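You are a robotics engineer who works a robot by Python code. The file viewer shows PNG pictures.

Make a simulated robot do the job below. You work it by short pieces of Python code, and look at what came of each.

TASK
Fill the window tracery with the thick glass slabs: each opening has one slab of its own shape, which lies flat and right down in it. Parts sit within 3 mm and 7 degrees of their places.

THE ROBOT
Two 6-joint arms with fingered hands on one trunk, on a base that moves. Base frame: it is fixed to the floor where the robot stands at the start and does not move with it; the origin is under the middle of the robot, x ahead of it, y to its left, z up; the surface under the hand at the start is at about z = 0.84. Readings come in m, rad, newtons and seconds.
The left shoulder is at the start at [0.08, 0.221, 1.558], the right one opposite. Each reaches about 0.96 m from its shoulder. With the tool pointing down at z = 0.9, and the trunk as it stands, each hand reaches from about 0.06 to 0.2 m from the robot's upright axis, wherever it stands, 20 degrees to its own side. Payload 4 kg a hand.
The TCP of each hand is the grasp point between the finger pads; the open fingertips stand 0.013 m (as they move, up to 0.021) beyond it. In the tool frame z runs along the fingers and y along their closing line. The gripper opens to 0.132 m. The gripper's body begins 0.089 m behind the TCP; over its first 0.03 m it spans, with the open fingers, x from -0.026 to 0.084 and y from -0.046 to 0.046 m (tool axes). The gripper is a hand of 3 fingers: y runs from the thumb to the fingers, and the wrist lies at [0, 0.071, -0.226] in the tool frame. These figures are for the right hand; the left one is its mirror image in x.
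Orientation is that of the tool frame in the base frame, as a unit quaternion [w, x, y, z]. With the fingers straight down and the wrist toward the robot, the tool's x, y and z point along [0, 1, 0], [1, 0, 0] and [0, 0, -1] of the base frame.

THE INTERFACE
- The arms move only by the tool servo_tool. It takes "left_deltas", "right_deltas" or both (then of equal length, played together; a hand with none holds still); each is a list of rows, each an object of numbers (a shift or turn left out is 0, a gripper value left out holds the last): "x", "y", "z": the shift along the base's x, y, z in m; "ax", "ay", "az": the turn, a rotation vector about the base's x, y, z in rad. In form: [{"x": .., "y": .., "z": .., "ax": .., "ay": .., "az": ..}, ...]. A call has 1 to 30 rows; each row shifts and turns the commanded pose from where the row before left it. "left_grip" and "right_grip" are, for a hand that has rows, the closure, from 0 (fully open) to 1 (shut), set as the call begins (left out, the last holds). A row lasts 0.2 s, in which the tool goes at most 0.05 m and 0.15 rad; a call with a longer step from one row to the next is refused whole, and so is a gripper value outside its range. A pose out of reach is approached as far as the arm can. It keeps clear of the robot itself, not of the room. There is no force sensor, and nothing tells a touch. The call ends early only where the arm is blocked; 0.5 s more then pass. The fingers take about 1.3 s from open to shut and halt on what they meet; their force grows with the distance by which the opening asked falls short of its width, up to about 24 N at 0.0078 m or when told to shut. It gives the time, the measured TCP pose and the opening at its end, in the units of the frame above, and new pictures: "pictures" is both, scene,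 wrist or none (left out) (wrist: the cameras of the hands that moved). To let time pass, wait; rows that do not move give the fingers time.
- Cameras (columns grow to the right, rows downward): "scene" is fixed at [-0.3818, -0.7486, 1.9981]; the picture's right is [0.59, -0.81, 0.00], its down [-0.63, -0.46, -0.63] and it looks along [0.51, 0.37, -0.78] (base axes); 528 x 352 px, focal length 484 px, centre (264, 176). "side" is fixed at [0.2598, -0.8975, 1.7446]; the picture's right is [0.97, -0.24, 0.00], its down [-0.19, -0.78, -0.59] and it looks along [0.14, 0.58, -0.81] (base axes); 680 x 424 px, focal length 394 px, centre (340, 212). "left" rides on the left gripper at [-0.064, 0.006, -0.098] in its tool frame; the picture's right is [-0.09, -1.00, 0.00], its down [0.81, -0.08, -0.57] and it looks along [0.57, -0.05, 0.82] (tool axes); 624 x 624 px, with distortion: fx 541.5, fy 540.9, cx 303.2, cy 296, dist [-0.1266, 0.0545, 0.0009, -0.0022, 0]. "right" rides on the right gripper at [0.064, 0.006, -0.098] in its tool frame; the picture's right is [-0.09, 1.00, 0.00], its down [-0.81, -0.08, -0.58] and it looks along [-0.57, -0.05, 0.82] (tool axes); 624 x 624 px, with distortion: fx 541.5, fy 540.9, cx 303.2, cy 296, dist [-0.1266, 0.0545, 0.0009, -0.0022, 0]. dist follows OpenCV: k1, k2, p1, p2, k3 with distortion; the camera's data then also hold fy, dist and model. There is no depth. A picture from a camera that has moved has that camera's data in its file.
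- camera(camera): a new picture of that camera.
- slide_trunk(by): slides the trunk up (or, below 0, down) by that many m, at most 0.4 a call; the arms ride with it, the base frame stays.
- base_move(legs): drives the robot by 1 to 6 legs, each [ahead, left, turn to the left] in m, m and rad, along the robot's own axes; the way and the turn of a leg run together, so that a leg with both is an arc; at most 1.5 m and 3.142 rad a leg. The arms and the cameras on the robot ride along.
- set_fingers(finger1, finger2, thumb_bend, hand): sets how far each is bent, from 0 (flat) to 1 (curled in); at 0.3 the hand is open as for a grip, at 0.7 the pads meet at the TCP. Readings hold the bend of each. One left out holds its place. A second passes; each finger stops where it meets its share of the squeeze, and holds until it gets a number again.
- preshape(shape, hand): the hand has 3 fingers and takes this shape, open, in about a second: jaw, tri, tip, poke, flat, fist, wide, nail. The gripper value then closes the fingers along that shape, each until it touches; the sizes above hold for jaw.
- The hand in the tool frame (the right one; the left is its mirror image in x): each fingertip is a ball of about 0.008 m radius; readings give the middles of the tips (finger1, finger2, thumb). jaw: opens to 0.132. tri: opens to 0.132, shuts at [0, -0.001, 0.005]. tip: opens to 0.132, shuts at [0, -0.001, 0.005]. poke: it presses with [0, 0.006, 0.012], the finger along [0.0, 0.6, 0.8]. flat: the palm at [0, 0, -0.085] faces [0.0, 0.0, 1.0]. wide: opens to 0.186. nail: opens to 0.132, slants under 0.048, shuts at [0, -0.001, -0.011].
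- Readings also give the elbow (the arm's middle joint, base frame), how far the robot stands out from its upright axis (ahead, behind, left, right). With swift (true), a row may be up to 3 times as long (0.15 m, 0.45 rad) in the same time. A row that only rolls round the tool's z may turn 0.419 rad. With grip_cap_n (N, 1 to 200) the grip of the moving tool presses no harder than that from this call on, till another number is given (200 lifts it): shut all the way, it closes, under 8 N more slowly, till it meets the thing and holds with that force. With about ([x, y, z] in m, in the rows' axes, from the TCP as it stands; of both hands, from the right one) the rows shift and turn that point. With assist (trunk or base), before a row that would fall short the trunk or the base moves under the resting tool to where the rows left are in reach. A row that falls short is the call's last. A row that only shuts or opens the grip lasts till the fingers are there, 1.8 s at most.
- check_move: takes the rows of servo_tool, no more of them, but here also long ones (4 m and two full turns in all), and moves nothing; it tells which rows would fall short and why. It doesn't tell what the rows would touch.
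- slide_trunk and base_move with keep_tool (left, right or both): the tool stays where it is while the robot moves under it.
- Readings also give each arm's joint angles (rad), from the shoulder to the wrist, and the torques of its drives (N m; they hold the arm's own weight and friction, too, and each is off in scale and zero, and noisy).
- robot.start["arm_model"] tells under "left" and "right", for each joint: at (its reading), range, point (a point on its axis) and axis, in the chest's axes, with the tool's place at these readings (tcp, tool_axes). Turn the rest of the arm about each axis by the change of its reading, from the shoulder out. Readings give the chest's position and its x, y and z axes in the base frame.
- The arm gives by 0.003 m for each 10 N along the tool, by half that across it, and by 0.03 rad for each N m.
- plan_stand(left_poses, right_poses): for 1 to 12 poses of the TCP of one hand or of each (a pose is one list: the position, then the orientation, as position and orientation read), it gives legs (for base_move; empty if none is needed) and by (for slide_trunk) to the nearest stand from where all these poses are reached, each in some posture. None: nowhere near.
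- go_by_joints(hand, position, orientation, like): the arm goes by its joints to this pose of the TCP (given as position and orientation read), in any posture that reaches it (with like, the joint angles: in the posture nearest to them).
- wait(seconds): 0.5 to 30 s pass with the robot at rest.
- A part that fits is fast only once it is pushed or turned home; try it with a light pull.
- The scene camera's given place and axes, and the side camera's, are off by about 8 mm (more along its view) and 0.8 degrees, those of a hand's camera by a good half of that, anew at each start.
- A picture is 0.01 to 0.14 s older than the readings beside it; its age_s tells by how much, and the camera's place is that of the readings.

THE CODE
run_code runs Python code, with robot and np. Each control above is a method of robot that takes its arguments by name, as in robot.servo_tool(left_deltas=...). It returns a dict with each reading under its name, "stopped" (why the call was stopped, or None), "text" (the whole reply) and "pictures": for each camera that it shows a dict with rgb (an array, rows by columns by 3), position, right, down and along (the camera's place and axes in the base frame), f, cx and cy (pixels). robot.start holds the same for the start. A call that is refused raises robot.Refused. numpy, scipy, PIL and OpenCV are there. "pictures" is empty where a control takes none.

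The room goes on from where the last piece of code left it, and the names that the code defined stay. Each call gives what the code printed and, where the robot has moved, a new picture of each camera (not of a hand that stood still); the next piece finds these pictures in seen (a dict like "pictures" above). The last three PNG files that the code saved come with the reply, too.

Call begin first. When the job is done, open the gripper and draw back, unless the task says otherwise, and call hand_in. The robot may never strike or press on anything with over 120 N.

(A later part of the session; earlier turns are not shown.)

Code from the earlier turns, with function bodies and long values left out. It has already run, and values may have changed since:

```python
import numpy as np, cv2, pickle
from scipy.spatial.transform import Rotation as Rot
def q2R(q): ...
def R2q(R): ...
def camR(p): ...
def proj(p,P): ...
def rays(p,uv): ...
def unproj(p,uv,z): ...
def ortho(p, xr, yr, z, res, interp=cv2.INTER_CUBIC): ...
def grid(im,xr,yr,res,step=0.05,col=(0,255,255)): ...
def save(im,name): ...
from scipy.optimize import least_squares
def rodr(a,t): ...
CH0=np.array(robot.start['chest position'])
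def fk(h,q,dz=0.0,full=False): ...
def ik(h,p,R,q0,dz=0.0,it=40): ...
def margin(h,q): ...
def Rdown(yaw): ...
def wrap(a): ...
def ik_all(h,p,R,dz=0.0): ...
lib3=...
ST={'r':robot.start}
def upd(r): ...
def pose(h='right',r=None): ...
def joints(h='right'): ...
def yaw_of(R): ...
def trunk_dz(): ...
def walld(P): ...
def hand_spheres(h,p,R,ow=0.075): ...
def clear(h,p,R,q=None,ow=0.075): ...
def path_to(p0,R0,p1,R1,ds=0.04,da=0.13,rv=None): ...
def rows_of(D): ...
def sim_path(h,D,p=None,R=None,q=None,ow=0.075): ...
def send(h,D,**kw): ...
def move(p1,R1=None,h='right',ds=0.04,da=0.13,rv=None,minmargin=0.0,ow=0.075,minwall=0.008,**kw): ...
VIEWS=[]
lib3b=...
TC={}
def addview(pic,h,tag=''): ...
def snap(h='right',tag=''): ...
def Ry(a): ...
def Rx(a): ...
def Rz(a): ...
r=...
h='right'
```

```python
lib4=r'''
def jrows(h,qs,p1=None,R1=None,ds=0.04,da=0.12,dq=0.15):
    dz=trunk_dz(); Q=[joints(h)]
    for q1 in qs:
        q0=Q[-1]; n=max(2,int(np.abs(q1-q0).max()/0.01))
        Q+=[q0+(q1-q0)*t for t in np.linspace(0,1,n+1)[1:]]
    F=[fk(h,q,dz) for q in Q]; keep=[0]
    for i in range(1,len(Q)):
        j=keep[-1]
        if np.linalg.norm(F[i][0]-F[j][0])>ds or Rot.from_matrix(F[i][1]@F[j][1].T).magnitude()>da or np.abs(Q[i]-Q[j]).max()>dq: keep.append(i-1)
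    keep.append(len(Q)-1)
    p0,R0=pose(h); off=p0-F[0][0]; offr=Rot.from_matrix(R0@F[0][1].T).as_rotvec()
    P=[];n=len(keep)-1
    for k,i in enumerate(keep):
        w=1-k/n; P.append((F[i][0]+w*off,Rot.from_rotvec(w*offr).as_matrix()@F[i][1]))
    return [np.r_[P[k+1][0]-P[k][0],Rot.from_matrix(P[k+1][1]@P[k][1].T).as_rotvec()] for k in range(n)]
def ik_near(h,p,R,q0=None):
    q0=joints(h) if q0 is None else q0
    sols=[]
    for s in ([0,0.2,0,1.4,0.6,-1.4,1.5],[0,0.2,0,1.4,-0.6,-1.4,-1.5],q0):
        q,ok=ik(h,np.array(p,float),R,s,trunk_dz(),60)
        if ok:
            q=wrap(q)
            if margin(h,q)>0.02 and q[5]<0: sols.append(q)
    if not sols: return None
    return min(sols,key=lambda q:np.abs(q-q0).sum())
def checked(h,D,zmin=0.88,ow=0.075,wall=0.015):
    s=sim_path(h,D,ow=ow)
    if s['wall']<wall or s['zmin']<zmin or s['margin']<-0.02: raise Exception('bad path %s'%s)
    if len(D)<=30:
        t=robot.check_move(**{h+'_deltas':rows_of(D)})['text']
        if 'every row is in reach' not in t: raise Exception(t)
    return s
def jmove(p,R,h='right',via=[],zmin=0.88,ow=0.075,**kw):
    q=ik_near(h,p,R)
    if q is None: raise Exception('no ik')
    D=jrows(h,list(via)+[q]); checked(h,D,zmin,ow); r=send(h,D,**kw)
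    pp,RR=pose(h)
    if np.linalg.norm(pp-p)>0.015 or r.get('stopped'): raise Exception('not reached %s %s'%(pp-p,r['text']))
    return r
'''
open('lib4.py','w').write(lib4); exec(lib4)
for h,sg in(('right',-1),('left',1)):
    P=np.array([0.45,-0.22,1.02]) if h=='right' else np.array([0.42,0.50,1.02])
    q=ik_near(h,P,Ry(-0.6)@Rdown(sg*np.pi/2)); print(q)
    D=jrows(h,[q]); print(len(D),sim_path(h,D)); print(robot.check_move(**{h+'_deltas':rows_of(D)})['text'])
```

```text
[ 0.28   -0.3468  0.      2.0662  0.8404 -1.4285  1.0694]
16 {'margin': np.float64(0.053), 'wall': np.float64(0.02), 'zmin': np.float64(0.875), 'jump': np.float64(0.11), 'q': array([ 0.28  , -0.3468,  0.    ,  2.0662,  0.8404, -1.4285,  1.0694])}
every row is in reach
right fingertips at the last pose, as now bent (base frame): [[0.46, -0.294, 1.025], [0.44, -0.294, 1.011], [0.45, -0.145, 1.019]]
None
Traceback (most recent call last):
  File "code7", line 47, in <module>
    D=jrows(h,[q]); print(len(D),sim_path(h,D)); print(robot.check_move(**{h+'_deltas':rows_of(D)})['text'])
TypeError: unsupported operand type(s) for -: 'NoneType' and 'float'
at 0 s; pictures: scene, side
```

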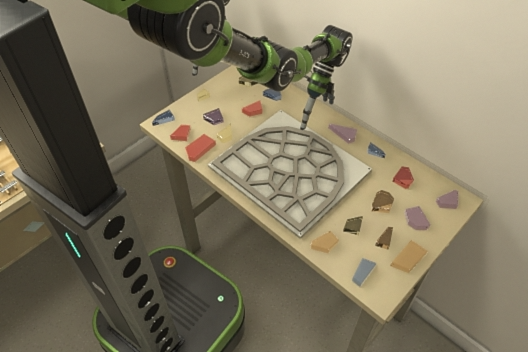

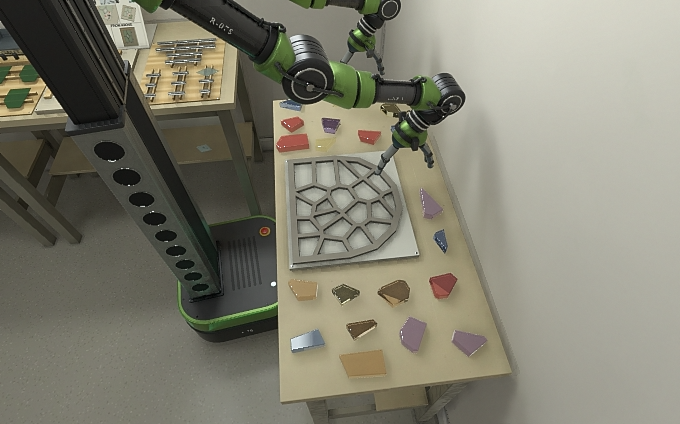

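```python
via=np.array([0.0,0.28,0,1.40,0.15,-1.93,0.2])
qR=ik_near('right',np.array([0.45,-0.22,1.02]),Ry(-0.6)@Rdown(-np.pi/2))
qL=np.array([0.9,-0.3,0,2.1,0.5,-1.4,0.8]); print(fk('left',qL))
for h,q in(('right',qR),('left',qL)):
    D=jrows(h,[via,q]); print(len(D),sim_path(h,D),fk(h,via)[0]); print(robot.check_move(**{h+'_deltas':rows_of(D)})['text'])
```

```text
(array([0.3683, 0.5179, 1.0475]), array([[-0.7988, -0.4499,  0.3994],
       [-0.1169,  0.7673,  0.6306],
       [-0.5902,  0.457 , -0.6655]]))
18 {'margin': np.float64(0.026), 'wall': np.float64(0.018), 'zmin': np.float64(0.918), 'jump': np.float64(0.16), 'q': array([ 0.28  , -0.3468,  0.    ,  2.0662,  0.8404, -1.4285,  1.0694])} [ 0.5968 -0.2037  0.9747]
every row is in reach
right fingertips at the last pose, as now bent (base frame): [[0.46, -0.294, 1.025], [0.44, -0.294, 1.011], [0.45, -0.145, 1.019]]
21 {'margin': np.float64(0.023), 'wall': np.float64(0.073), 'zmin': np.float64(0.919), 'jump': np.float64(0.15), 'q': array([ 0.9, -0.3,  0. ,  2.1,  0.5, -1.4,  0.8])} [0.5968 0.2032 0.9748]
every row is in reach
left fingertips at the last pose, as now bent (base frame): [[0.344, 0.579, 1.086], [0.325, 0.576, 1.072], [0.401, 0.463, 1.011]]
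at 0 s; pictures: scene, side
```

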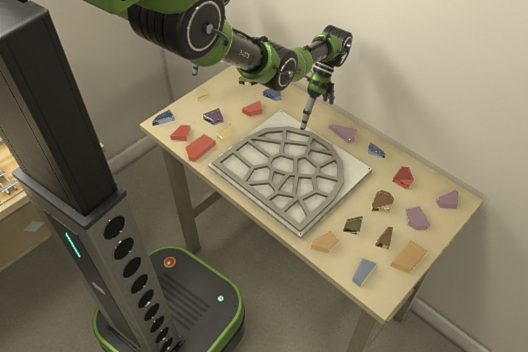

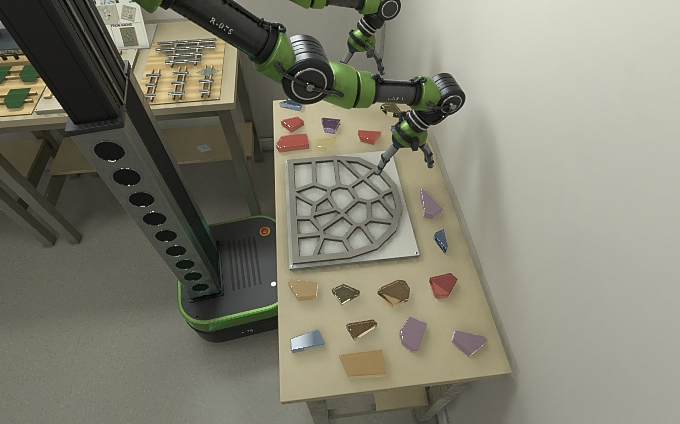

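```python
for h,q in(('left',qL),('right',qR)):
    D=jrows(h,[via,q]); r=send(h,D); print(pose(h)[0],joints(h),fk(h,joints(h),trunk_dz())[0])
print(r['text'])
```

```text
[0.3667 0.5156 1.0477] [ 0.911 -0.312  0.     2.112  0.508 -1.4    0.784] [0.3648 0.5166 1.0493]
[ 0.448  -0.2205  1.0213] [ 0.284 -0.351  0.     2.075  0.838 -1.436  1.066] [ 0.4481 -0.2209  1.0214]
time_s: 10.2
left_position: [0.3663, 0.5154, 1.0479]
left_orientation: [0.279, -0.157, 0.898, 0.302]
left_width: 0.1316
left_shape: jaw
left_bend: [0.3, 0.3, 0.3]
left_fingertips: [[-0.0123, 0.0739, 0.006], [0.0122, 0.0738, 0.0052], [0.0, -0.0749, 0.0039]]
left_joint angles: [0.908, -0.311, 0.0, 2.11, 0.506, -1.398, 0.789]
left_joint torques: [-1.46, 2.96, -0.14, 5.8, 0.23, 0.7, -0.14]
left_elbow: [0.0336, 0.1582, 1.1892]
right_position: [0.448, -0.2205, 1.0213]
right_orientation: [0.002, 0.956, 0.002, 0.295]
right_width: 0.1318
right_shape: jaw
right_bend: [0.3, 0.3, 0.3]
right_fingertips: [[0.012, 0.0739, 0.0045], [-0.0119, 0.0739, 0.0051], [0.0005, -0.0754, 0.0037]]
right_joint angles: [0.284, -0.351, 0.0, 2.075, 0.838, -1.436, 1.066]
right_joint torques: [0.54, 2.92, -0.29, 8.6, 0.37, 0.28, -0.08]
right_elbow: [-0.0114, -0.1962, 1.1895]
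right joints allow a turn about the tool's z of: [1.222, -4.538]
trunk travel left (down, up): [-0.811, 0.029]
robot x, y, heading: [-0.0016, 0.0009, 0.001]
stands out: [0.473, 0.29, 0.59, 0.356]
chest position: [0.0018, 0.0003, 1.5581]
chest axes: [[1.0, 0.0, -0.0008], [0.0, 1.0, -0.0002], [0.0008, 0.0002, 1.0]]
at 10 s; pictures: scene, right, left, side
```

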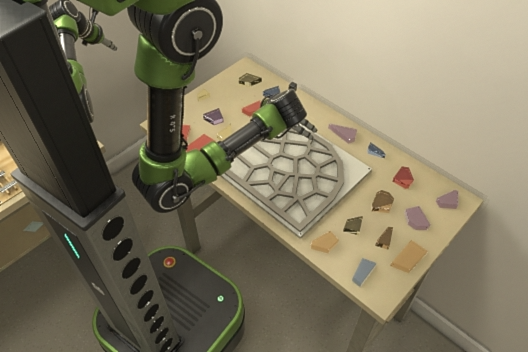

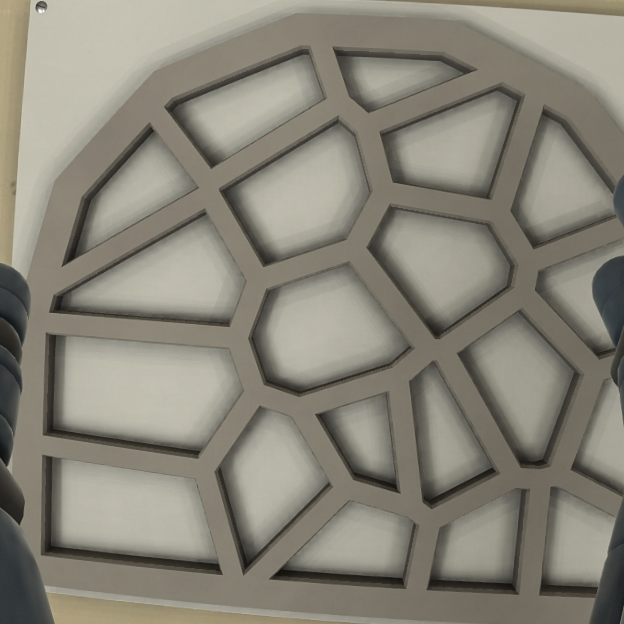

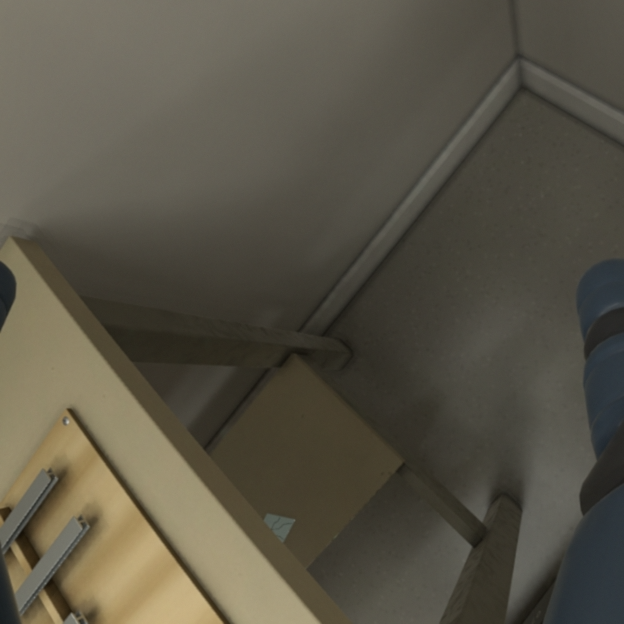

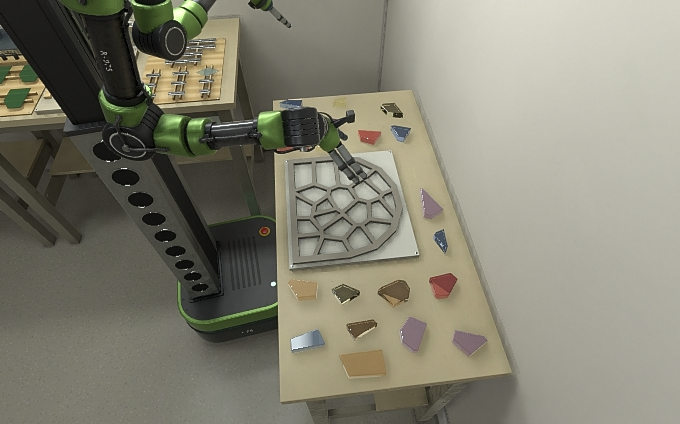

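```python
upd(robot.preshape(shape='wide',hand='right')); print(ST['r']['right_fingertips'])
RS=Ry(-0.6)@Rdown(-np.pi/2)
pts=[(0.45,-0.22,1.05),(0.37,-0.12,0.96),(0.52,-0.12,0.96),(0.52,-0.30,0.96),(0.36,-0.30,0.96),
     (0.29,-0.50,0.96),(0.29,-0.63,0.96),(0.44,-0.63,0.96),(0.44,-0.50,0.96),(0.58,-0.63,0.96),(0.59,-0.50,0.96),(0.63,-0.35,0.96),(0.63,-0.2,0.96),
     (0.65,0.0,0.96),(0.65,0.14,0.96),(0.52,0.16,0.96),(0.52,0.03,0.96),(0.39,0.03,0.96),(0.39,0.17,0.96)]
for P in pts:
    try:
        move(P,RS,ow=0.105,minmargin=0.02); v=snap(tag='surveyA'); print(v['id'],v['tp'],v['position'],v['age_s'])
    except Exception as e: print(P,str(e)[:300])
```

```text
[[0.0126, 0.1011, -0.0114], [-0.0121, 0.1008, -0.0123], [0.0003, -0.102, -0.0139]]
0 [ 0.4496 -0.2203  1.0496] [ 0.4491 -0.2262  1.1656] 0.02
1 [ 0.3701 -0.1201  0.9595] [ 0.3689 -0.1252  1.0777] 0.029
2 [ 0.5211 -0.1182  0.9603] [ 0.5179 -0.1234  1.0756] 0.037
3 [ 0.5203 -0.3022  0.9612] [ 0.5162 -0.306   1.0766] 0.047
4 [ 0.3592 -0.2996  0.9601] [ 0.3576 -0.3024  1.0765] 0.04
(0.29, -0.5, 0.96) bad path {'margin': np.float64(-0.124), 'wall': np.float64(0.349), 'zmin': np.float64(0.943), 'jump': np.float64(0.14), 'q': array([ 1.3396, -0.0561,  0.    ,  1.6343,  0.7354, -2.1308,  0.2301])}
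(0.29, -0.63, 0.96) bad path {'margin': np.float64(-0.108), 'wall': np.float64(0.344), 'zmin': np.float64(0.943), 'jump': np.float64(0.14), 'q': array([ 1.4009,  0.3051,  0.    ,  1.1842,  0.6698, -2.1025,  0.1083])}
5 [ 0.4386 -0.6312  0.9578] [ 0.4369 -0.6364  1.0736] 0.02
6 [ 0.4419 -0.4993  0.9601] [ 0.4399 -0.5043  1.0768] 0.044
(0.58, -0.63, 0.96) bad path {'margin': -9, 'wall': np.float64(0.081), 'zmin': np.float64(0.943), 'jump': np.float64(0.28), 'q': array([ 0.9101,  0.692 ,  0.    ,  0.5944,  0.8109, -1.6228,  0.3343])}
7 [ 0.589  -0.5002  0.9593] [ 0.5869 -0.5061  1.0772] 0.02
8 [ 0.6302 -0.3498  0.9608] [ 0.6284 -0.355   1.0781] 0.044
9 [ 0.6314 -0.1981  0.9605] [ 0.628  -0.2039  1.0762] 0.02
10 [ 0.65   -0.0014  0.9601] [ 0.6489 -0.0068  1.0763] 0.046
11 [0.6498 0.1395 0.9606] [0.6469 0.1346 1.0759] 0.024
12 [0.5191 0.1595 0.9586] [0.5181 0.1553 1.0765] 0.032
13 [0.5207 0.0304 0.9602] [0.5183 0.025  1.0756] 0.041
14 [0.3875 0.0304 0.9606] [0.387  0.0249 1.0778] 0.019
15 [0.3926 0.1703 0.9596] [0.3903 0.1652 1.0765] 0.045
at 44 s; pictures: scene, right, side
```

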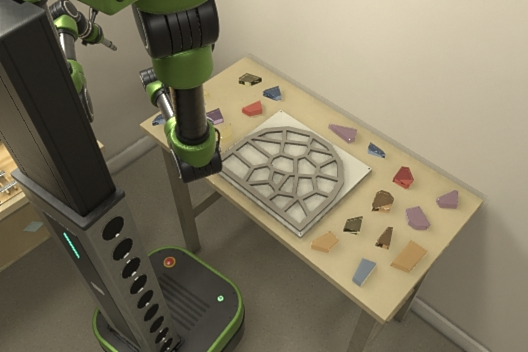

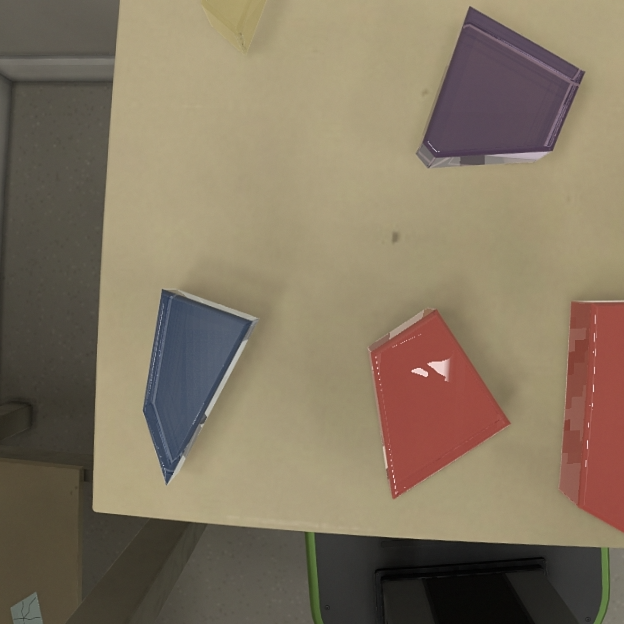

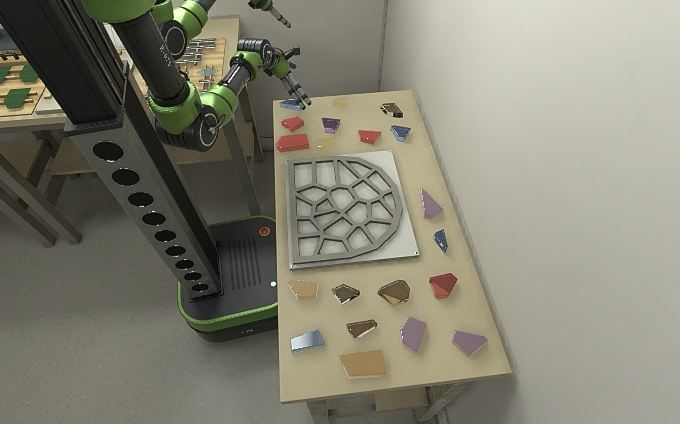

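```python
move((0.42,-0.15,0.98),RS,ow=0.105)
R2=Rz(-0.7)@RS
for P,R in [((0.40,-0.35,0.97),R2),((0.29,-0.50,0.96),R2),((0.29,-0.63,0.96),R2),((0.40,-0.64,0.96),R2),((0.57,-0.63,0.96),R2),((0.45,-0.25,0.98),R2)]:
    try:
        move(P,R,ow=0.105,minmargin=0.02); v=snap(tag='surveyA'); print(v['id'],v['tp'],v['position'],v['age_s'])
    except Exception as e: print(P,str(e)[:300])
for P,yd in [((0.45,-0.22,0.93),-160),((0.40,-0.20,0.93),-125),((0.48,-0.2,0.93),-90),((0.5,-0.22,0.92),-60)]:
    try:
        move(P,Rdown(np.radians(yd)),ow=0.105,minmargin=0.02); v=snap(tag='cal'); print(v['id'],v['tp'],v['position'],v['age_s'])
    except Exception as e: print(P,str(e)[:300])
for v in VIEWS:
    print(v['id'],v['tR'].T@(v['position']-v['tp'])*1000, Rot.from_matrix((v['tR']@TC['right'][1]).T@camR(v)).as_rotvec()*1000, (fk('right',v['q'])[0]-v['tp'])*1000, v['chest'])
```

```text
(0.4, -0.35, 0.97) not reached [0.0077 0.09   0.0052] time_s: 47.7
left_position: [0.3661, 0.5171, 1.048]
left_orientation: [0.278, -0.157, 0.898, 0.303]
left_width: 0.1316
left_shape: jaw
left_bend: [0.3, 0.3, 0.3]
left_fingertips: [[-0.0123, 0.0739, 0.006], [0.0122, 0.0738, 0.0052], [0.0, -0.0749, 0.0039]]
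left_join
(0.29, -0.5, 0.96) not reached [0.1175 0.24   0.0153] time_s: 47.9
left_position: [0.366, 0.517, 1.0481]
left_orientation: [0.278, -0.157, 0.898, 0.303]
left_width: 0.1316
left_shape: jaw
left_bend: [0.3, 0.3, 0.3]
left_fingertips: [[-0.0123, 0.0739, 0.006], [0.0122, 0.0738, 0.0052], [0.0, -0.0749, 0.0039]]
left_joint
(0.29, -0.63, 0.96) not reached [0.1176 0.3701 0.0153] time_s: 48.2
left_position: [0.366, 0.5171, 1.0481]
left_orientation: [0.278, -0.157, 0.898, 0.303]
left_width: 0.1316
left_shape: jaw
left_bend: [0.3, 0.3, 0.3]
left_fingertips: [[-0.0123, 0.0739, 0.006], [0.0122, 0.0738, 0.0052], [0.0, -0.0749, 0.0039]]
left_join
(0.4, -0.64, 0.96) not reached [0.0075 0.3801 0.0153] time_s: 48.5
left_position: [0.366, 0.5171, 1.0481]
left_orientation: [0.278, -0.157, 0.898, 0.303]
left_width: 0.1316
left_shape: jaw
left_bend: [0.3, 0.3, 0.3]
left_fingertips: [[-0.0123, 0.0739, 0.006], [0.0122, 0.0738, 0.0052], [0.0, -0.0749, 0.0039]]
left_join
(0.57, -0.63, 0.96) not reached [-0.1625  0.3701  0.0153] time_s: 48.8
left_position: [0.366, 0.5171, 1.0481]
left_orientation: [0.278, -0.157, 0.898, 0.303]
left_width: 0.1316
left_shape: jaw
left_bend: [0.3, 0.3, 0.3]
left_fingertips: [[-0.0123, 0.0739, 0.006], [0.0122, 0.0738, 0.0052], [0.0, -0.0749, 0.0039]]
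left_j
16 [ 0.4511 -0.2503  0.9789] [ 0.4448 -0.2509  1.0958] 0.024
17 [ 0.4497 -0.2211  0.9307] [ 0.4663 -0.281   1.0279] 0.019
18 [ 0.4004 -0.198   0.9303] [ 0.4503 -0.2397  1.0275] 0.044
19 [ 0.4796 -0.2006  0.93  ] [ 0.5446 -0.2054  1.0271] 0.02
20 [ 0.5002 -0.2202  0.9205] [ 0.5597 -0.1944  1.0162] 0.028
0 [ 65.221    5.3206 -95.9634] [-0.0126  2.473   1.8919] [-0.2391 -0.5696  0.8223] [0.0019 0.0003 1.5581]
1 [ 65.6751   4.8733 -98.294 ] [ 0.3648  1.7472 -0.4409] [-0.7485 -0.3234  1.3512] [0.0013 0.0002 1.5581]
2 [ 62.1452   4.9777 -97.1831] [ 2.4378  1.9896 -1.7716] [-0.7395 -0.8255  1.1663] [0.0021 0.0016 1.5586]
3 [ 62.0791   4.3469 -97.3432] [-1.0075  1.4413  0.0317] [-1.5787  0.688   0.498 ] [ 0.0028 -0.0004  1.5577]
4 [ 64.2658   2.6423 -97.0684] [ 1.8114  0.3213 -1.2063] [0.0932 0.2649 0.2351] [0.     0.0007 1.558 ]
5 [ 63.8423   5.6444 -96.6016] [-0.9947  0.6123  0.0663] [0.3179 1.0571 1.7004] [ 0.0022 -0.002   1.5578]
6 [ 64.3731   4.6452 -97.3777] [ 3.9964  1.3349 -2.0003] [-0.8288 -0.3336  1.3905] [ 0.0025 -0.001   1.5568]
7 [ 65.1208   5.5792 -98.3249] [-0.2979  1.9634 -0.372 ] [-0.9417  0.4427  3.4534] [ 0.0026 -0.0011  1.5583]
8 [ 64.3975   5.1712 -98.0602] [ 2.7567 -0.3688  2.7226] [-2.0839  0.6196  1.1986] [ 0.0023 -0.0012  1.5587]
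9 [ 62.8026   6.6916 -97.1738] [ 1.1157  0.3463 -0.1778] [-1.4393 -1.8822  2.8767] [ 0.0021 -0.0006  1.5587]
10 [ 64.8416   5.1998 -96.4434] [ 2.0219 -0.3601  0.2515] [-0.76   -0.9575  2.1971] [0.0035 0.0025 1.5585]
11 [ 62.993    4.9629 -96.6114] [-2.26   -0.8855  1.5216] [-1.5095 -1.2569  1.1046] [0.0036 0.0029 1.5585]
12 [ 65.6049   4.0418 -97.973 ] [ 0.6961 -0.1565  0.8759] [ 0.2848 -0.8776  2.3973] [0.0026 0.0011 1.5586]
13 [ 63.038    5.2416 -96.6996] [0.3586 0.803  1.7922] [-0.4562 -0.4519  1.9493] [0.0022 0.0008 1.5577]
14 [ 65.2935   5.6777 -97.3184] [ 2.417  -0.8107 -1.2899] [ 0.7401 -0.9705  0.7749] [0.0007 0.0006 1.5584]
15 [ 64.4005   4.7158 -97.6076] [1.8518 1.6715 2.6267] [-1.4451 -0.7186  1.4239] [0.0025 0.0022 1.558 ]
16 [ 62.767    4.6519 -98.7134] [-0.0067  1.2673 -0.6102] [-1.1538  0.6466  0.9102] [ 0.0015 -0.0002  1.5587]
17 [ 61.9054   4.4043 -97.2612] [0.2261 1.2022 0.9018] [-1.0131  0.905   0.2118] [0.0019 0.0001 1.5582]
18 [ 64.7417   5.7787 -97.2207] [ 1.4276 -0.6949 -1.5504] [-0.7765 -0.8147  0.82  ] [0.0017 0.0002 1.5582]
19 [ 64.7867   4.6709 -97.2487] [2.6501 2.9903 0.676 ] [-1.2301 -0.0016  0.9313] [0.0018 0.0001 1.5578]
20 [ 64.5529   6.8075 -95.6607] [ 1.9098  3.0548 -0.3573] [-1.0495 -0.0829  0.1525] [ 0.0025 -0.0008  1.5583]
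at 59 s; pictures: scene, right, side
```

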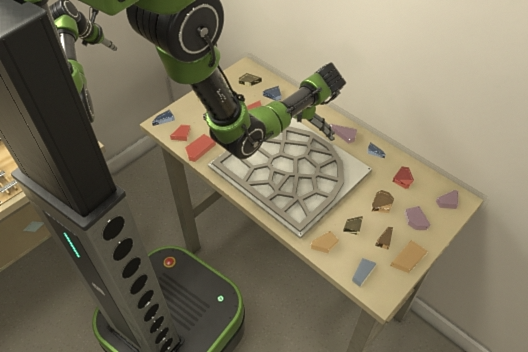

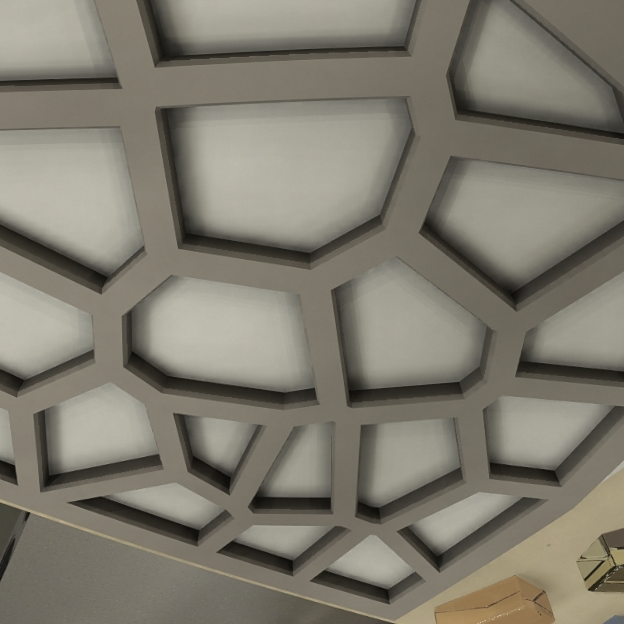

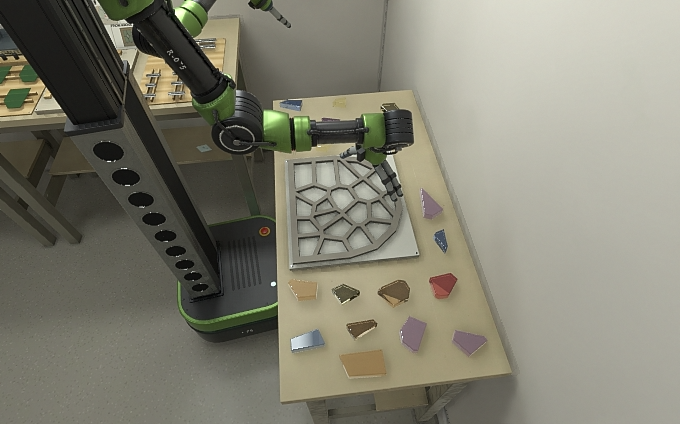

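```python
xr=(0.25,0.65); yr=(-0.44,-0.02)
def gm(im):
    g=cv2.GaussianBlur(im.astype(np.float32).mean(2),(0,0),1.5); return np.hypot(cv2.Sobel(g,cv2.CV_32F,1,0),cv2.Sobel(g,cv2.CV_32F,0,1))
for z in np.arange(0.838,0.87,0.003):
    A=[ortho(VIEWS[i],(0.40,0.49),(-0.26,-0.17),z,0.0005).astype(float).mean(2) for i in(0,1,2,3,4,16)]
    A=[(a-a.mean())/a.std() for a in A]; print(round(z,3),np.var(A,0).mean())
im=ortho(VIEWS[0],xr,yr,0.856,0.0003)
save(grid(im,xr,yr,0.0003,0.02),'t0.png')
```

```text
0.838 0.42699996844839344
0.841 0.3903180502821811
0.844 0.3652042508581319
0.847 0.3548482334973584
0.85 0.34686789588484324
0.853 0.33576240042181066
0.856 0.33069056070315633
0.859 0.34133628602618993
0.862 0.3759030859679629
0.865 0.43166176553070107
0.868 0.4998263325548894
at 59 s; pictures: t0.png
```

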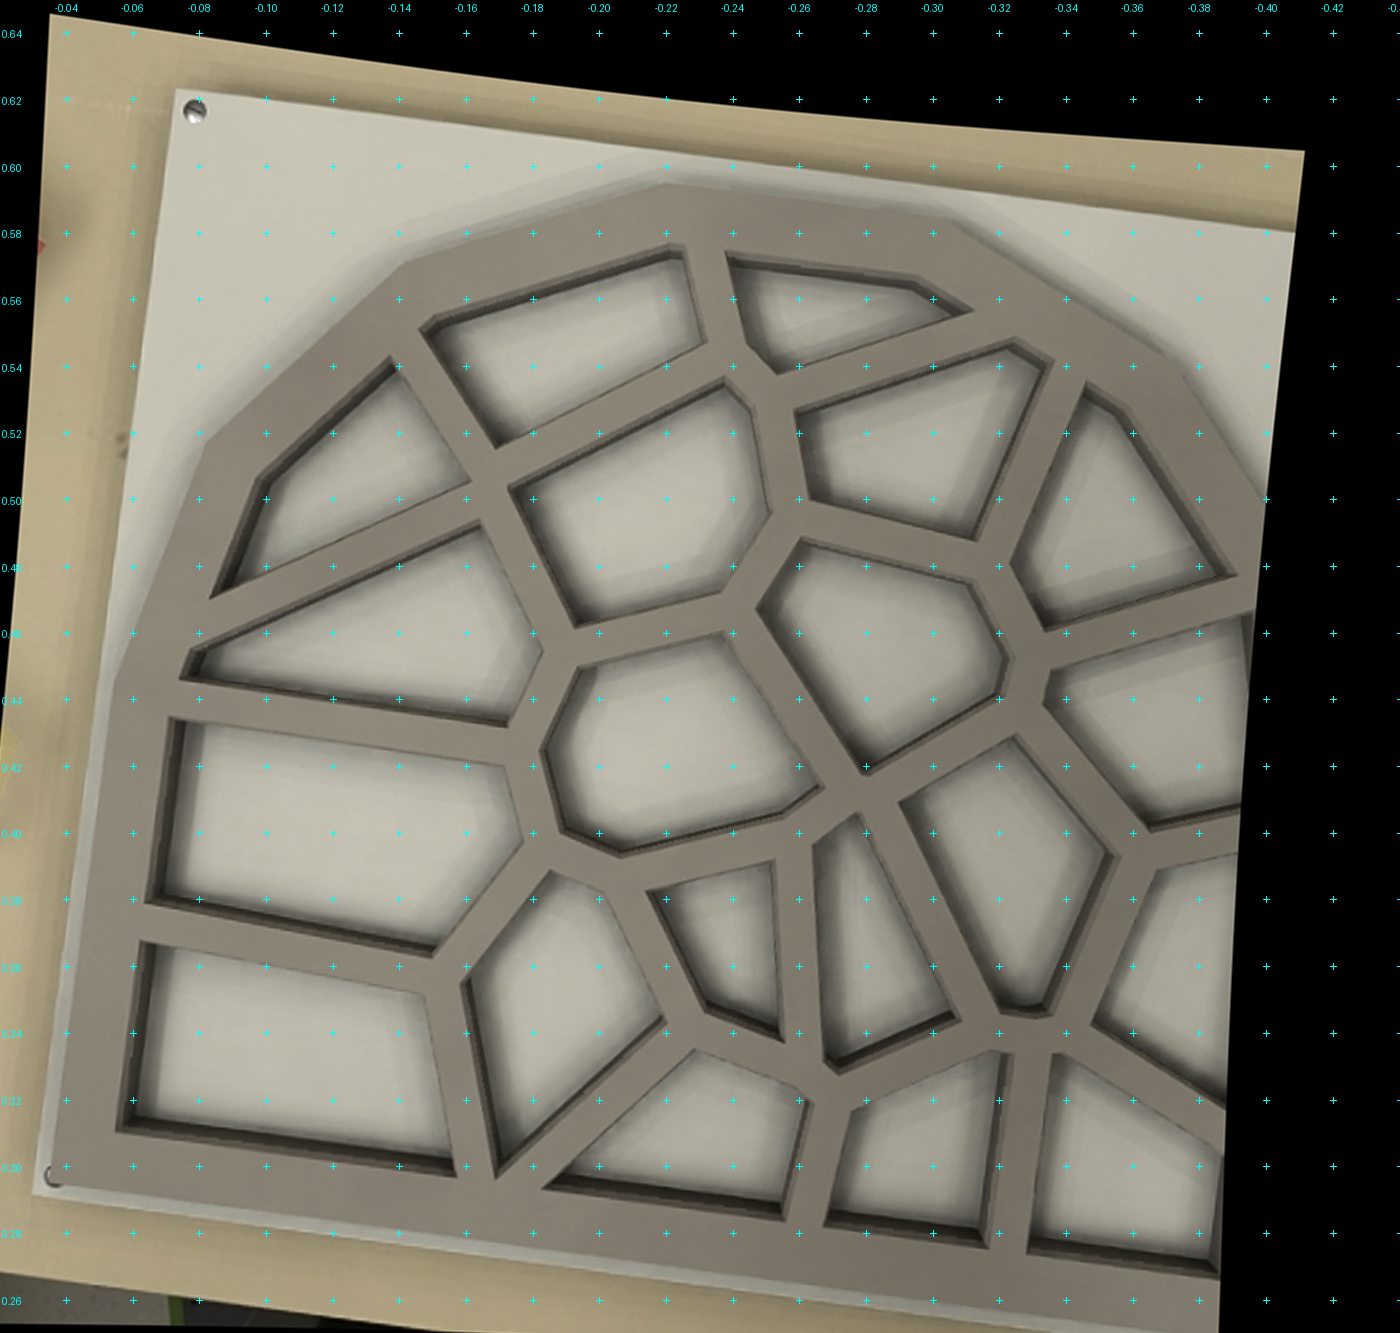

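```python
for i in (3,4):
    im=ortho(VIEWS[i],xr,yr,0.856,0.0003)
    save(grid(im,xr,yr,0.0003,0.02),'t%d.png'%i)
save(cv2.resize(VIEWS[20]['rgb'][60:420,80:540],None,fx=3,fy=3,interpolation=cv2.INTER_CUBIC),'z.png')
```

```text
at 59 s; pictures: t3.png, t4.png, z.png
```

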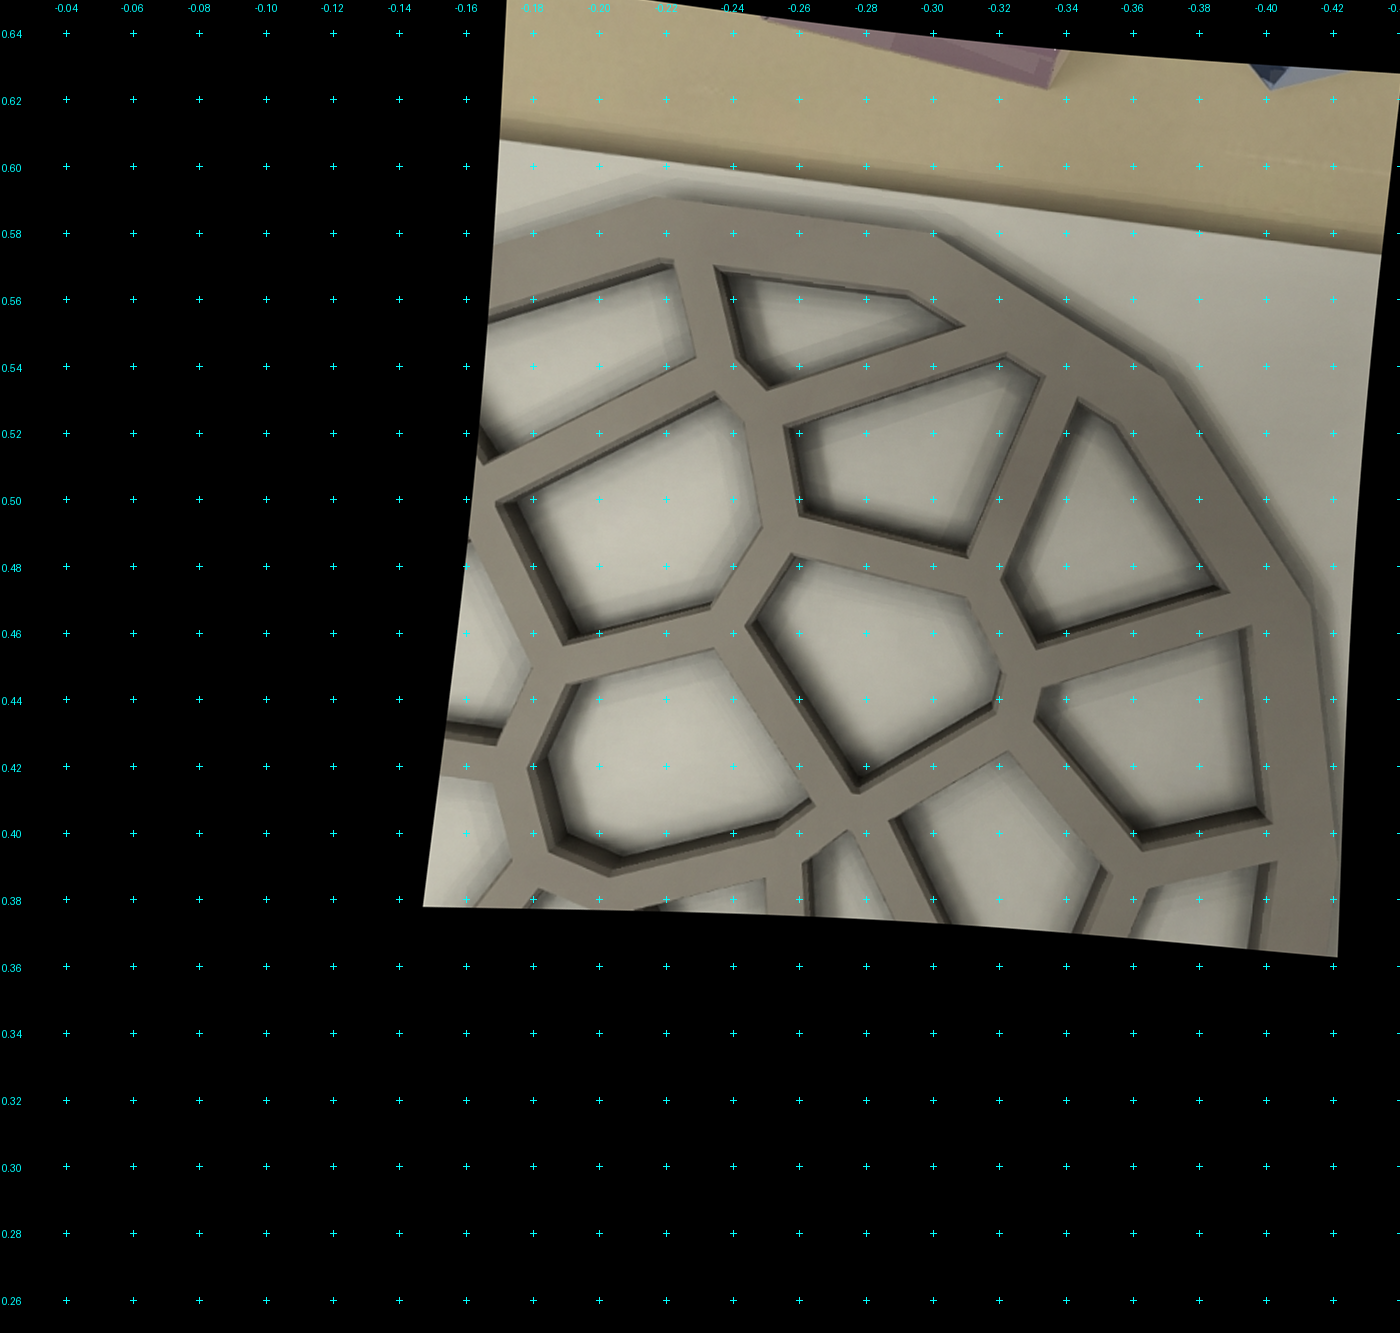

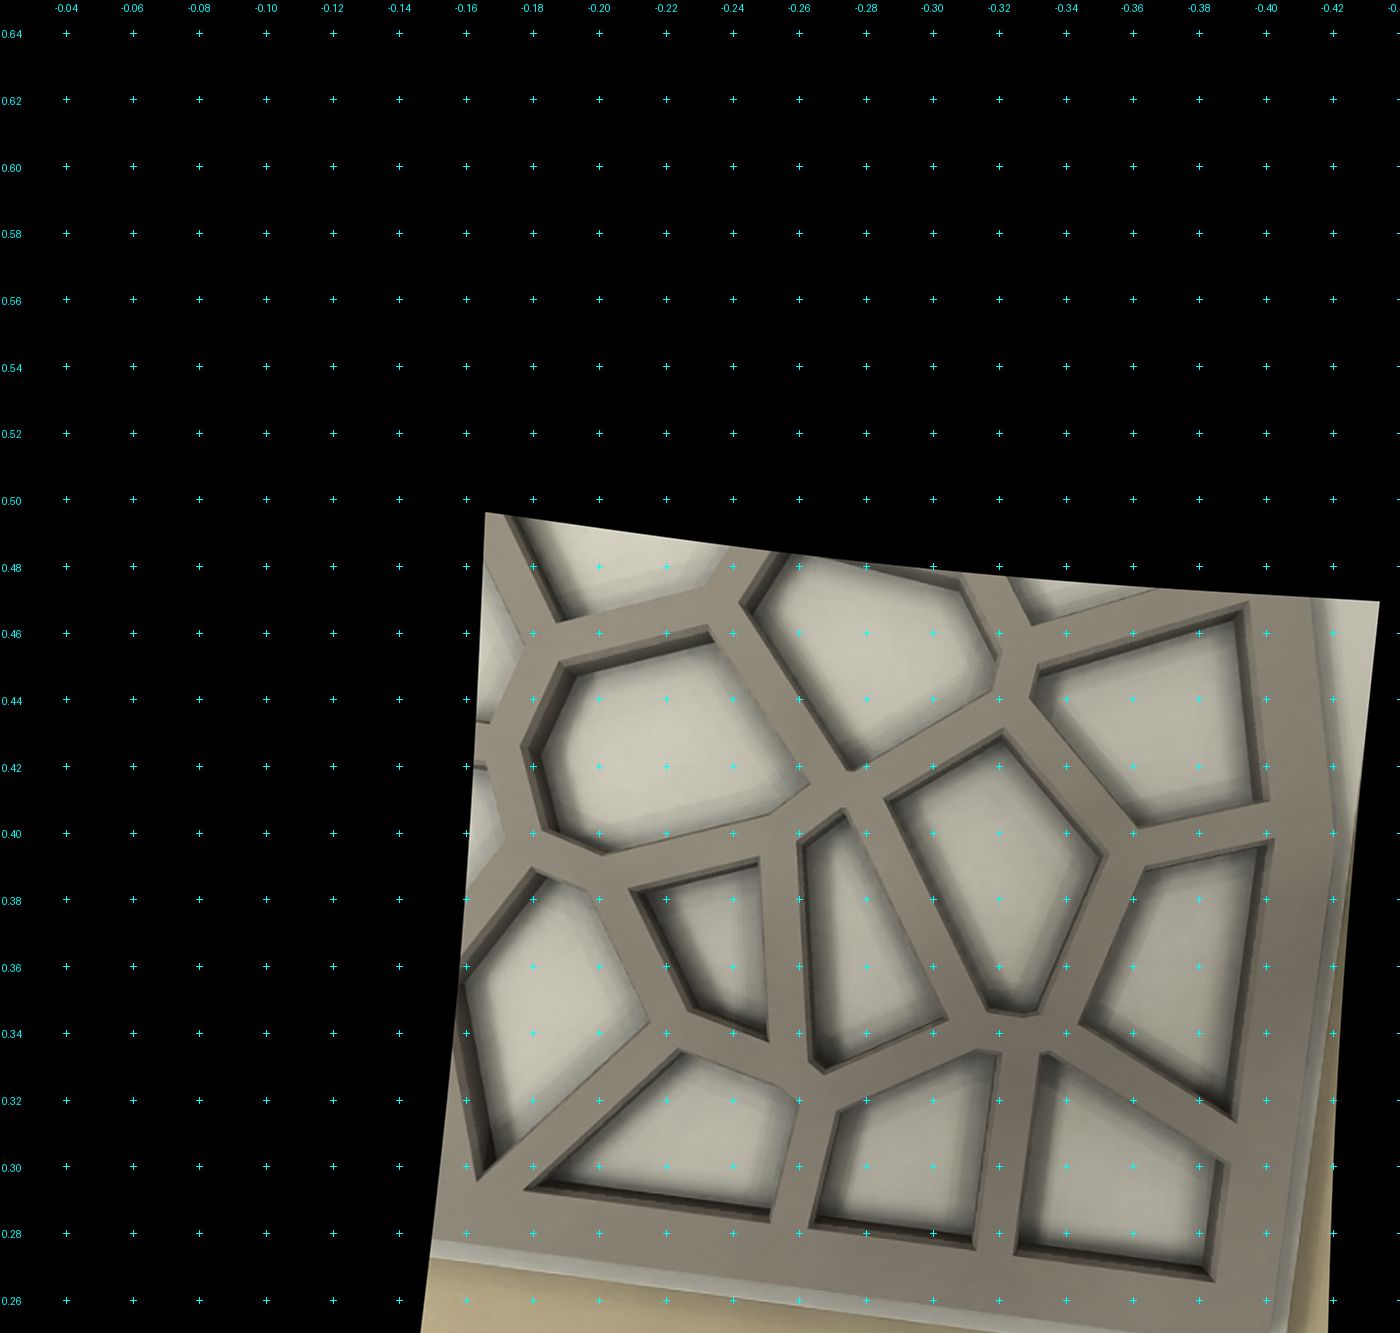

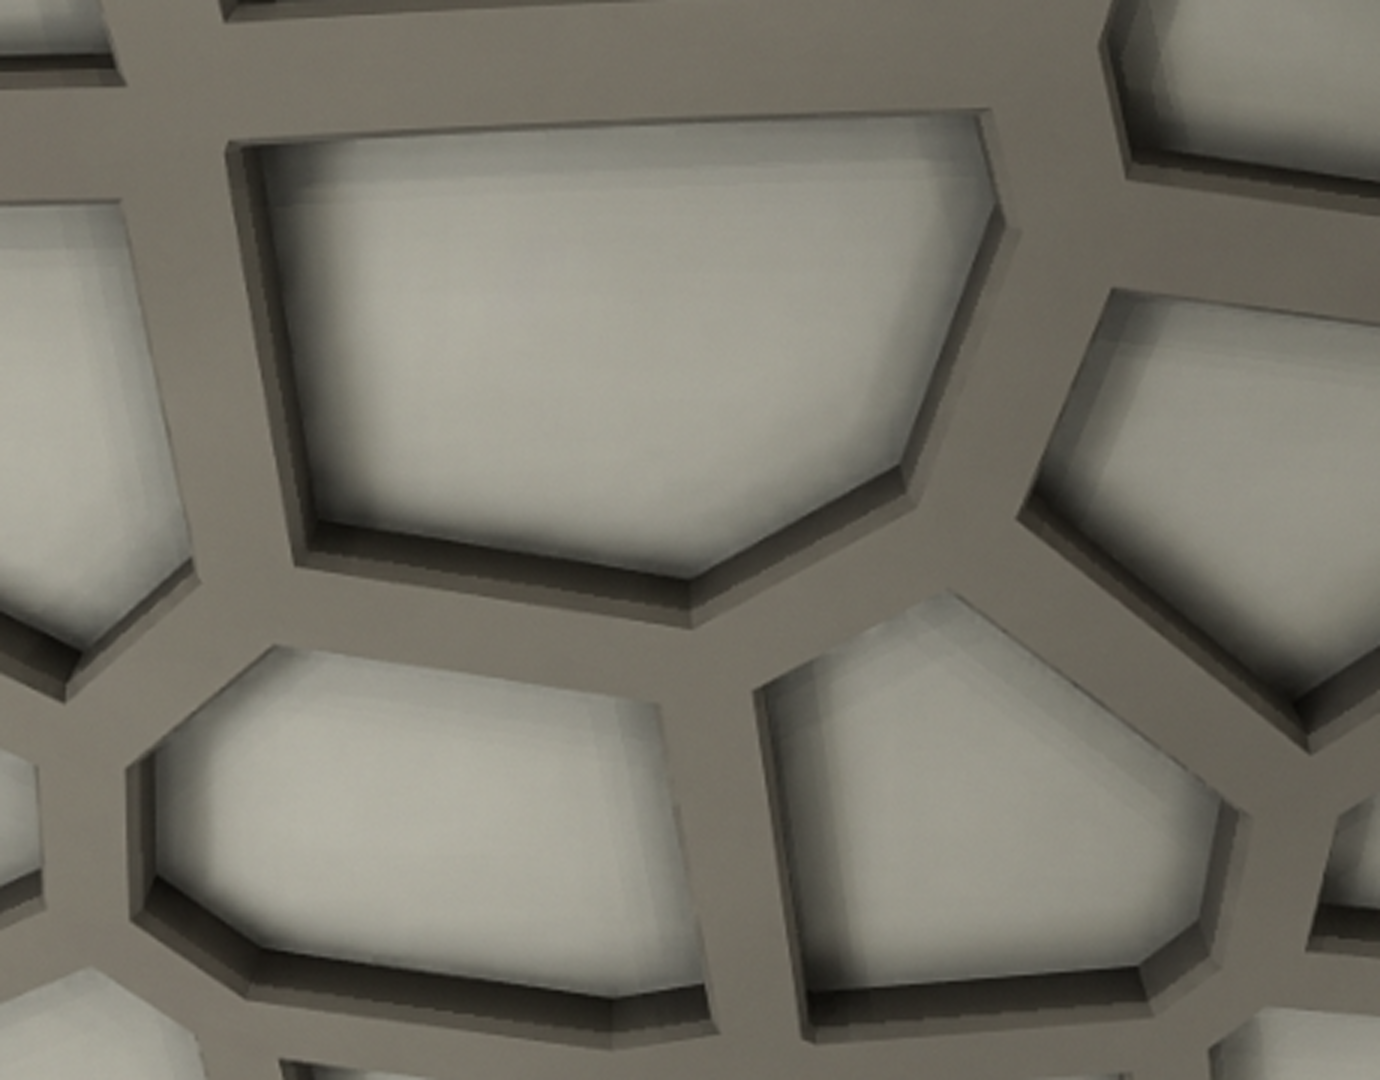

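```python
def o2w(px): px=np.array(px,float); return np.stack([0.65-(px[...,1]+.5)*0.0003,-0.02-(px[...,0]+.5)*0.0003,np.full(px.shape[:-1],0.856)],-1)
OP={1:[(140,940),(425,995),(457,1178),(115,1131)],
2:[(169,716),(505,766),(524,841),(433,958),(144,902)],
3:[(179,679),(190,648),(480,519),(544,651),(508,727)],
4:[(209,600),(257,479),(390,355),(472,482)],
5:[(418,329),(433,314),(670,243),(686,245),(708,342),(496,449)],
6:[(724,250),(918,277),(974,310),(778,375),(746,343)],
7:[(508,486),(724,375),(755,408),(773,513),(722,592),(575,629)],
8:[(793,409),(1014,337),(1055,361),(977,541),(809,499)],
9:[(1087,379),(1124,405),(1238,575),(1044,632),(1009,564)],
10:[(801,537),(976,580),(1014,655),(1006,694),(864,777),(755,608)],
11:[(578,666),(724,630),(825,788),(786,819),(620,859),(560,832),(540,749)],
12:[(1051,669),(1260,607),(1279,805),(1149,833),(1042,705)],
13:[(898,802),(1016,733),(1120,855),(1052,1015),(1037,1019),(999,1014)],
14:[(812,845),(858,811),(962,1021),(838,1076),(823,1062)],
15:[(645,890),(775,859),(785,1044),(704,1012)],
16:[(550,869),(603,892),(667,1021),(495,1180),(460,984)],
17:[(695,1047),(799,1088),(814,1103),(785,1222),(541,1188)],
18:[(851,1110),(990,1050),(1014,1053),(989,1249),(823,1226)],
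19:[(1053,1053),(1064,1053),(1240,1162),(1224,1281),(1026,1253)],
20:[(1156,870),(1284,842),(1246,1123),(1090,1024)]}
obs=[] # (view,opening,vertex,uv)
for k,L in OP.items():
    for j,p in enumerate(L):
        if p[0]<1239: obs.append((0,k,j,proj(VIEWS[0],o2w(p))))
def add(v,k,d):
    for j,p in d.items(): obs.append((v,k,j,proj(VIEWS[v],o2w(p))))
add(3,6,dict(enumerate([(712,265),(908,290),(966,326),(767,391),(733,358)])))
add(3,7,{0:(495,501),1:(716,391),3:(763,526),4:(711,609),5:(563,646)})
add(3,8,dict(enumerate([(782,426),(1006,352),(1046,376),(967,558),(799,516)])))
add(3,9,{0:(1078,396),2:(1230,593),3:(1036,650),4:(999,580)})
add(3,12,dict(enumerate([(1042,686),(1252,625),(1272,824),(1142,852),(1033,721)])))
add(3,11,{6:(527,768),4:(610,878),2:(816,806),1:(714,647)})
add(4,11,{0:(560,661),1:(708,624),2:(810,785),4:(604,856),6:(520,747)})
add(4,12,dict(enumerate([(1038,664),(1249,601),(1270,801),(1139,829),(1028,699)])))
add(4,20,dict(enumerate([(1145,866),(1275,838),(1237,1123),(1078,1023)])))
add(4,19,dict(enumerate([(1040,1052),(1050,1051),(1231,1162),(1215,1283),(1013,1255)])))
add(4,17,{0:(679,1048),3:(771,1224),4:(523,1190)})
add(4,15,dict(enumerate([(627,888),(760,856),(769,1043),(688,1011)])))
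def z20(p): return np.array([80+(p[0]+.5)/3-.5,60+(p[1]+.5)/3-.5])
for j,p in enumerate([(228,141),(990,108),(1020,228),(912,508),(692,628),(296,566)]): obs.append((20,7,j,z20(p)))
for j,p in {0:(275,645),1:(660,705),2:(720,1033),3:(612,1050),4:(245,998),5:(133,918),6:(126,768)}.items(): obs.append((20,11,j,z20(p)))
for j,p in {0:(952,591),1:(1250,815),2:(1220,965),3:(1152,1018),4:(808,1042),5:(753,690)}.items(): obs.append((20,10,j,z20(p)))
obs.append((20,15,0,np.array([173.,413]))); obs.append((20,19,3,np.array([388.,603]))); obs.append((20,17,3,np.array([198.,546])))
lib5=r'''
TN={'right':(np.array([0.064,0.0055,-0.0975]),TC['right'][1]),'left':(np.array([-0.064,0.0055,-0.0975]),TC['left'][1])}
def toolpose_view(v):
    # mean of the two readings of the tool's pose (TCP reading, and the one behind the camera's data)
    t,Rc=TN[v['hand']]; R2=camR(v)@Rc.T; R=Rot.from_rotvec(0.5*Rot.from_matrix(R2@v['tR'].T).as_rotvec()).as_matrix()@v['tR']
    return 0.5*(v['tp']+v['position']-R@t),R
def mkcam(v,pos,R):
    c={k:v[k] for k in('f','fy','cx','cy','dist','rgb') if k in v}; c.update(position=pos,right=R[:,0],down=R[:,1],along=R[:,2]); return c
def cam_from_tool(v,p,R,ex):
    t,Rc=TN[v['hand']]
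    return mkcam(v,p+R@(t+ex[:3]),R@Rot.from_rotvec(ex[3:6]).as_matrix()@Rc)
def vcam(v,ex,d=np.zeros(6)):
    if 'mp' not in v: v['mp'],v['mR']=toolpose_view(v)
    return cam_from_tool(v,v['mp']+d[:3],Rot.from_rotvec(d[3:]).as_matrix()@v['mR'],ex)
'''
open('lib5.py','w').write(lib5); exec(lib5)
idx={};X0=[]
for k,L in OP.items():
    for j,p in enumerate(L): idx[k,j]=len(X0); X0.append(o2w(p)[:2])
X0=np.array(X0); vs=[0,3,4,20]
def res(x):
    ex=x[:6]; z=x[6]; d=x[7:7+6*len(vs)].reshape(-1,6); X=x[7+6*len(vs):].reshape(-1,2); out=[]
    for n,v in enumerate(vs):
        o=[a for a in obs if a[0]==v]; P=np.array([np.r_[X[idx[a[1],a[2]]],z] for a in o])
        out.append(((proj(vcam(VIEWS[v],ex,d[n]),P)-np.array([a[3] for a in o]))/0.7).ravel())
    out+= [ex[:3]/0.004,ex[3:]/0.008,(d[:,:3]/0.0007).ravel(),(d[:,3:]/0.002).ravel()]
    return np.concatenate(out)
x0=np.r_[np.zeros(6),0.86,np.zeros(6*len(vs)),X0.ravel()]
s=least_squares(res,x0,loss='soft_l1'); x=s.x
print(x[:6],x[6],x[7:7+24].reshape(-1,6)*1000,np.sqrt(np.mean(s.fun**2)),np.abs(s.fun).max())
EX=x[:6].copy(); ZT=x[6]; XV=x[7+24:].reshape(-1,2).copy()
POLY={k:np.array([XV[idx[k,j]] for j in range(len(L))]) for k,L in OP.items()}
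def drawpolys(cam,polys,S=2,col=(0,255,0),im=None,closed=True):
    if im is None: im=cv2.resize(cam['rgb'],None,fx=S,fy=S,interpolation=cv2.INTER_CUBIC)
    for P in polys:
        P=np.asarray(P); n=len(P)
        for i in range(n if closed else n-1):
            t=np.linspace(0,1,6)[:,None]; uv=proj(cam,P[i]*(1-t)+P[(i+1)%n]*t)
            if np.isnan(uv).any(): continue
            cv2.polylines(im,[np.round(((uv+.5)*S-.5)*16).astype(np.int32)],False,col,1,cv2.LINE_AA,4)
    return im
def at(P,z): return np.c_[P,np.full(len(P),z)]
ims=[drawpolys(vcam(VIEWS[i],EX),[at(P,ZT) for P in POLY.values()],1) for i in(1,2,16,17,18,19)]
save(np.vstack([np.hstack(ims[:3]),np.hstack(ims[3:])]),'a.png')
```

```text
[ 0.0004 -0.0013  0.0018 -0.0004 -0.0022  0.0046] 0.862236406262744 [[-0.4334 -0.08    0.1195  0.2054  0.1285 -0.3152]
 [ 0.2813 -0.0598  0.0617 -0.7956 -0.0932  0.149 ]
 [ 0.2434 -0.0275 -0.3263  0.2943 -0.8659  0.1162]
 [-0.1243  0.1715  0.1181 -0.3194  1.0065 -0.3323]] 0.39467417894573575 2.3015743160773843
at 59 s; pictures: a.png
```

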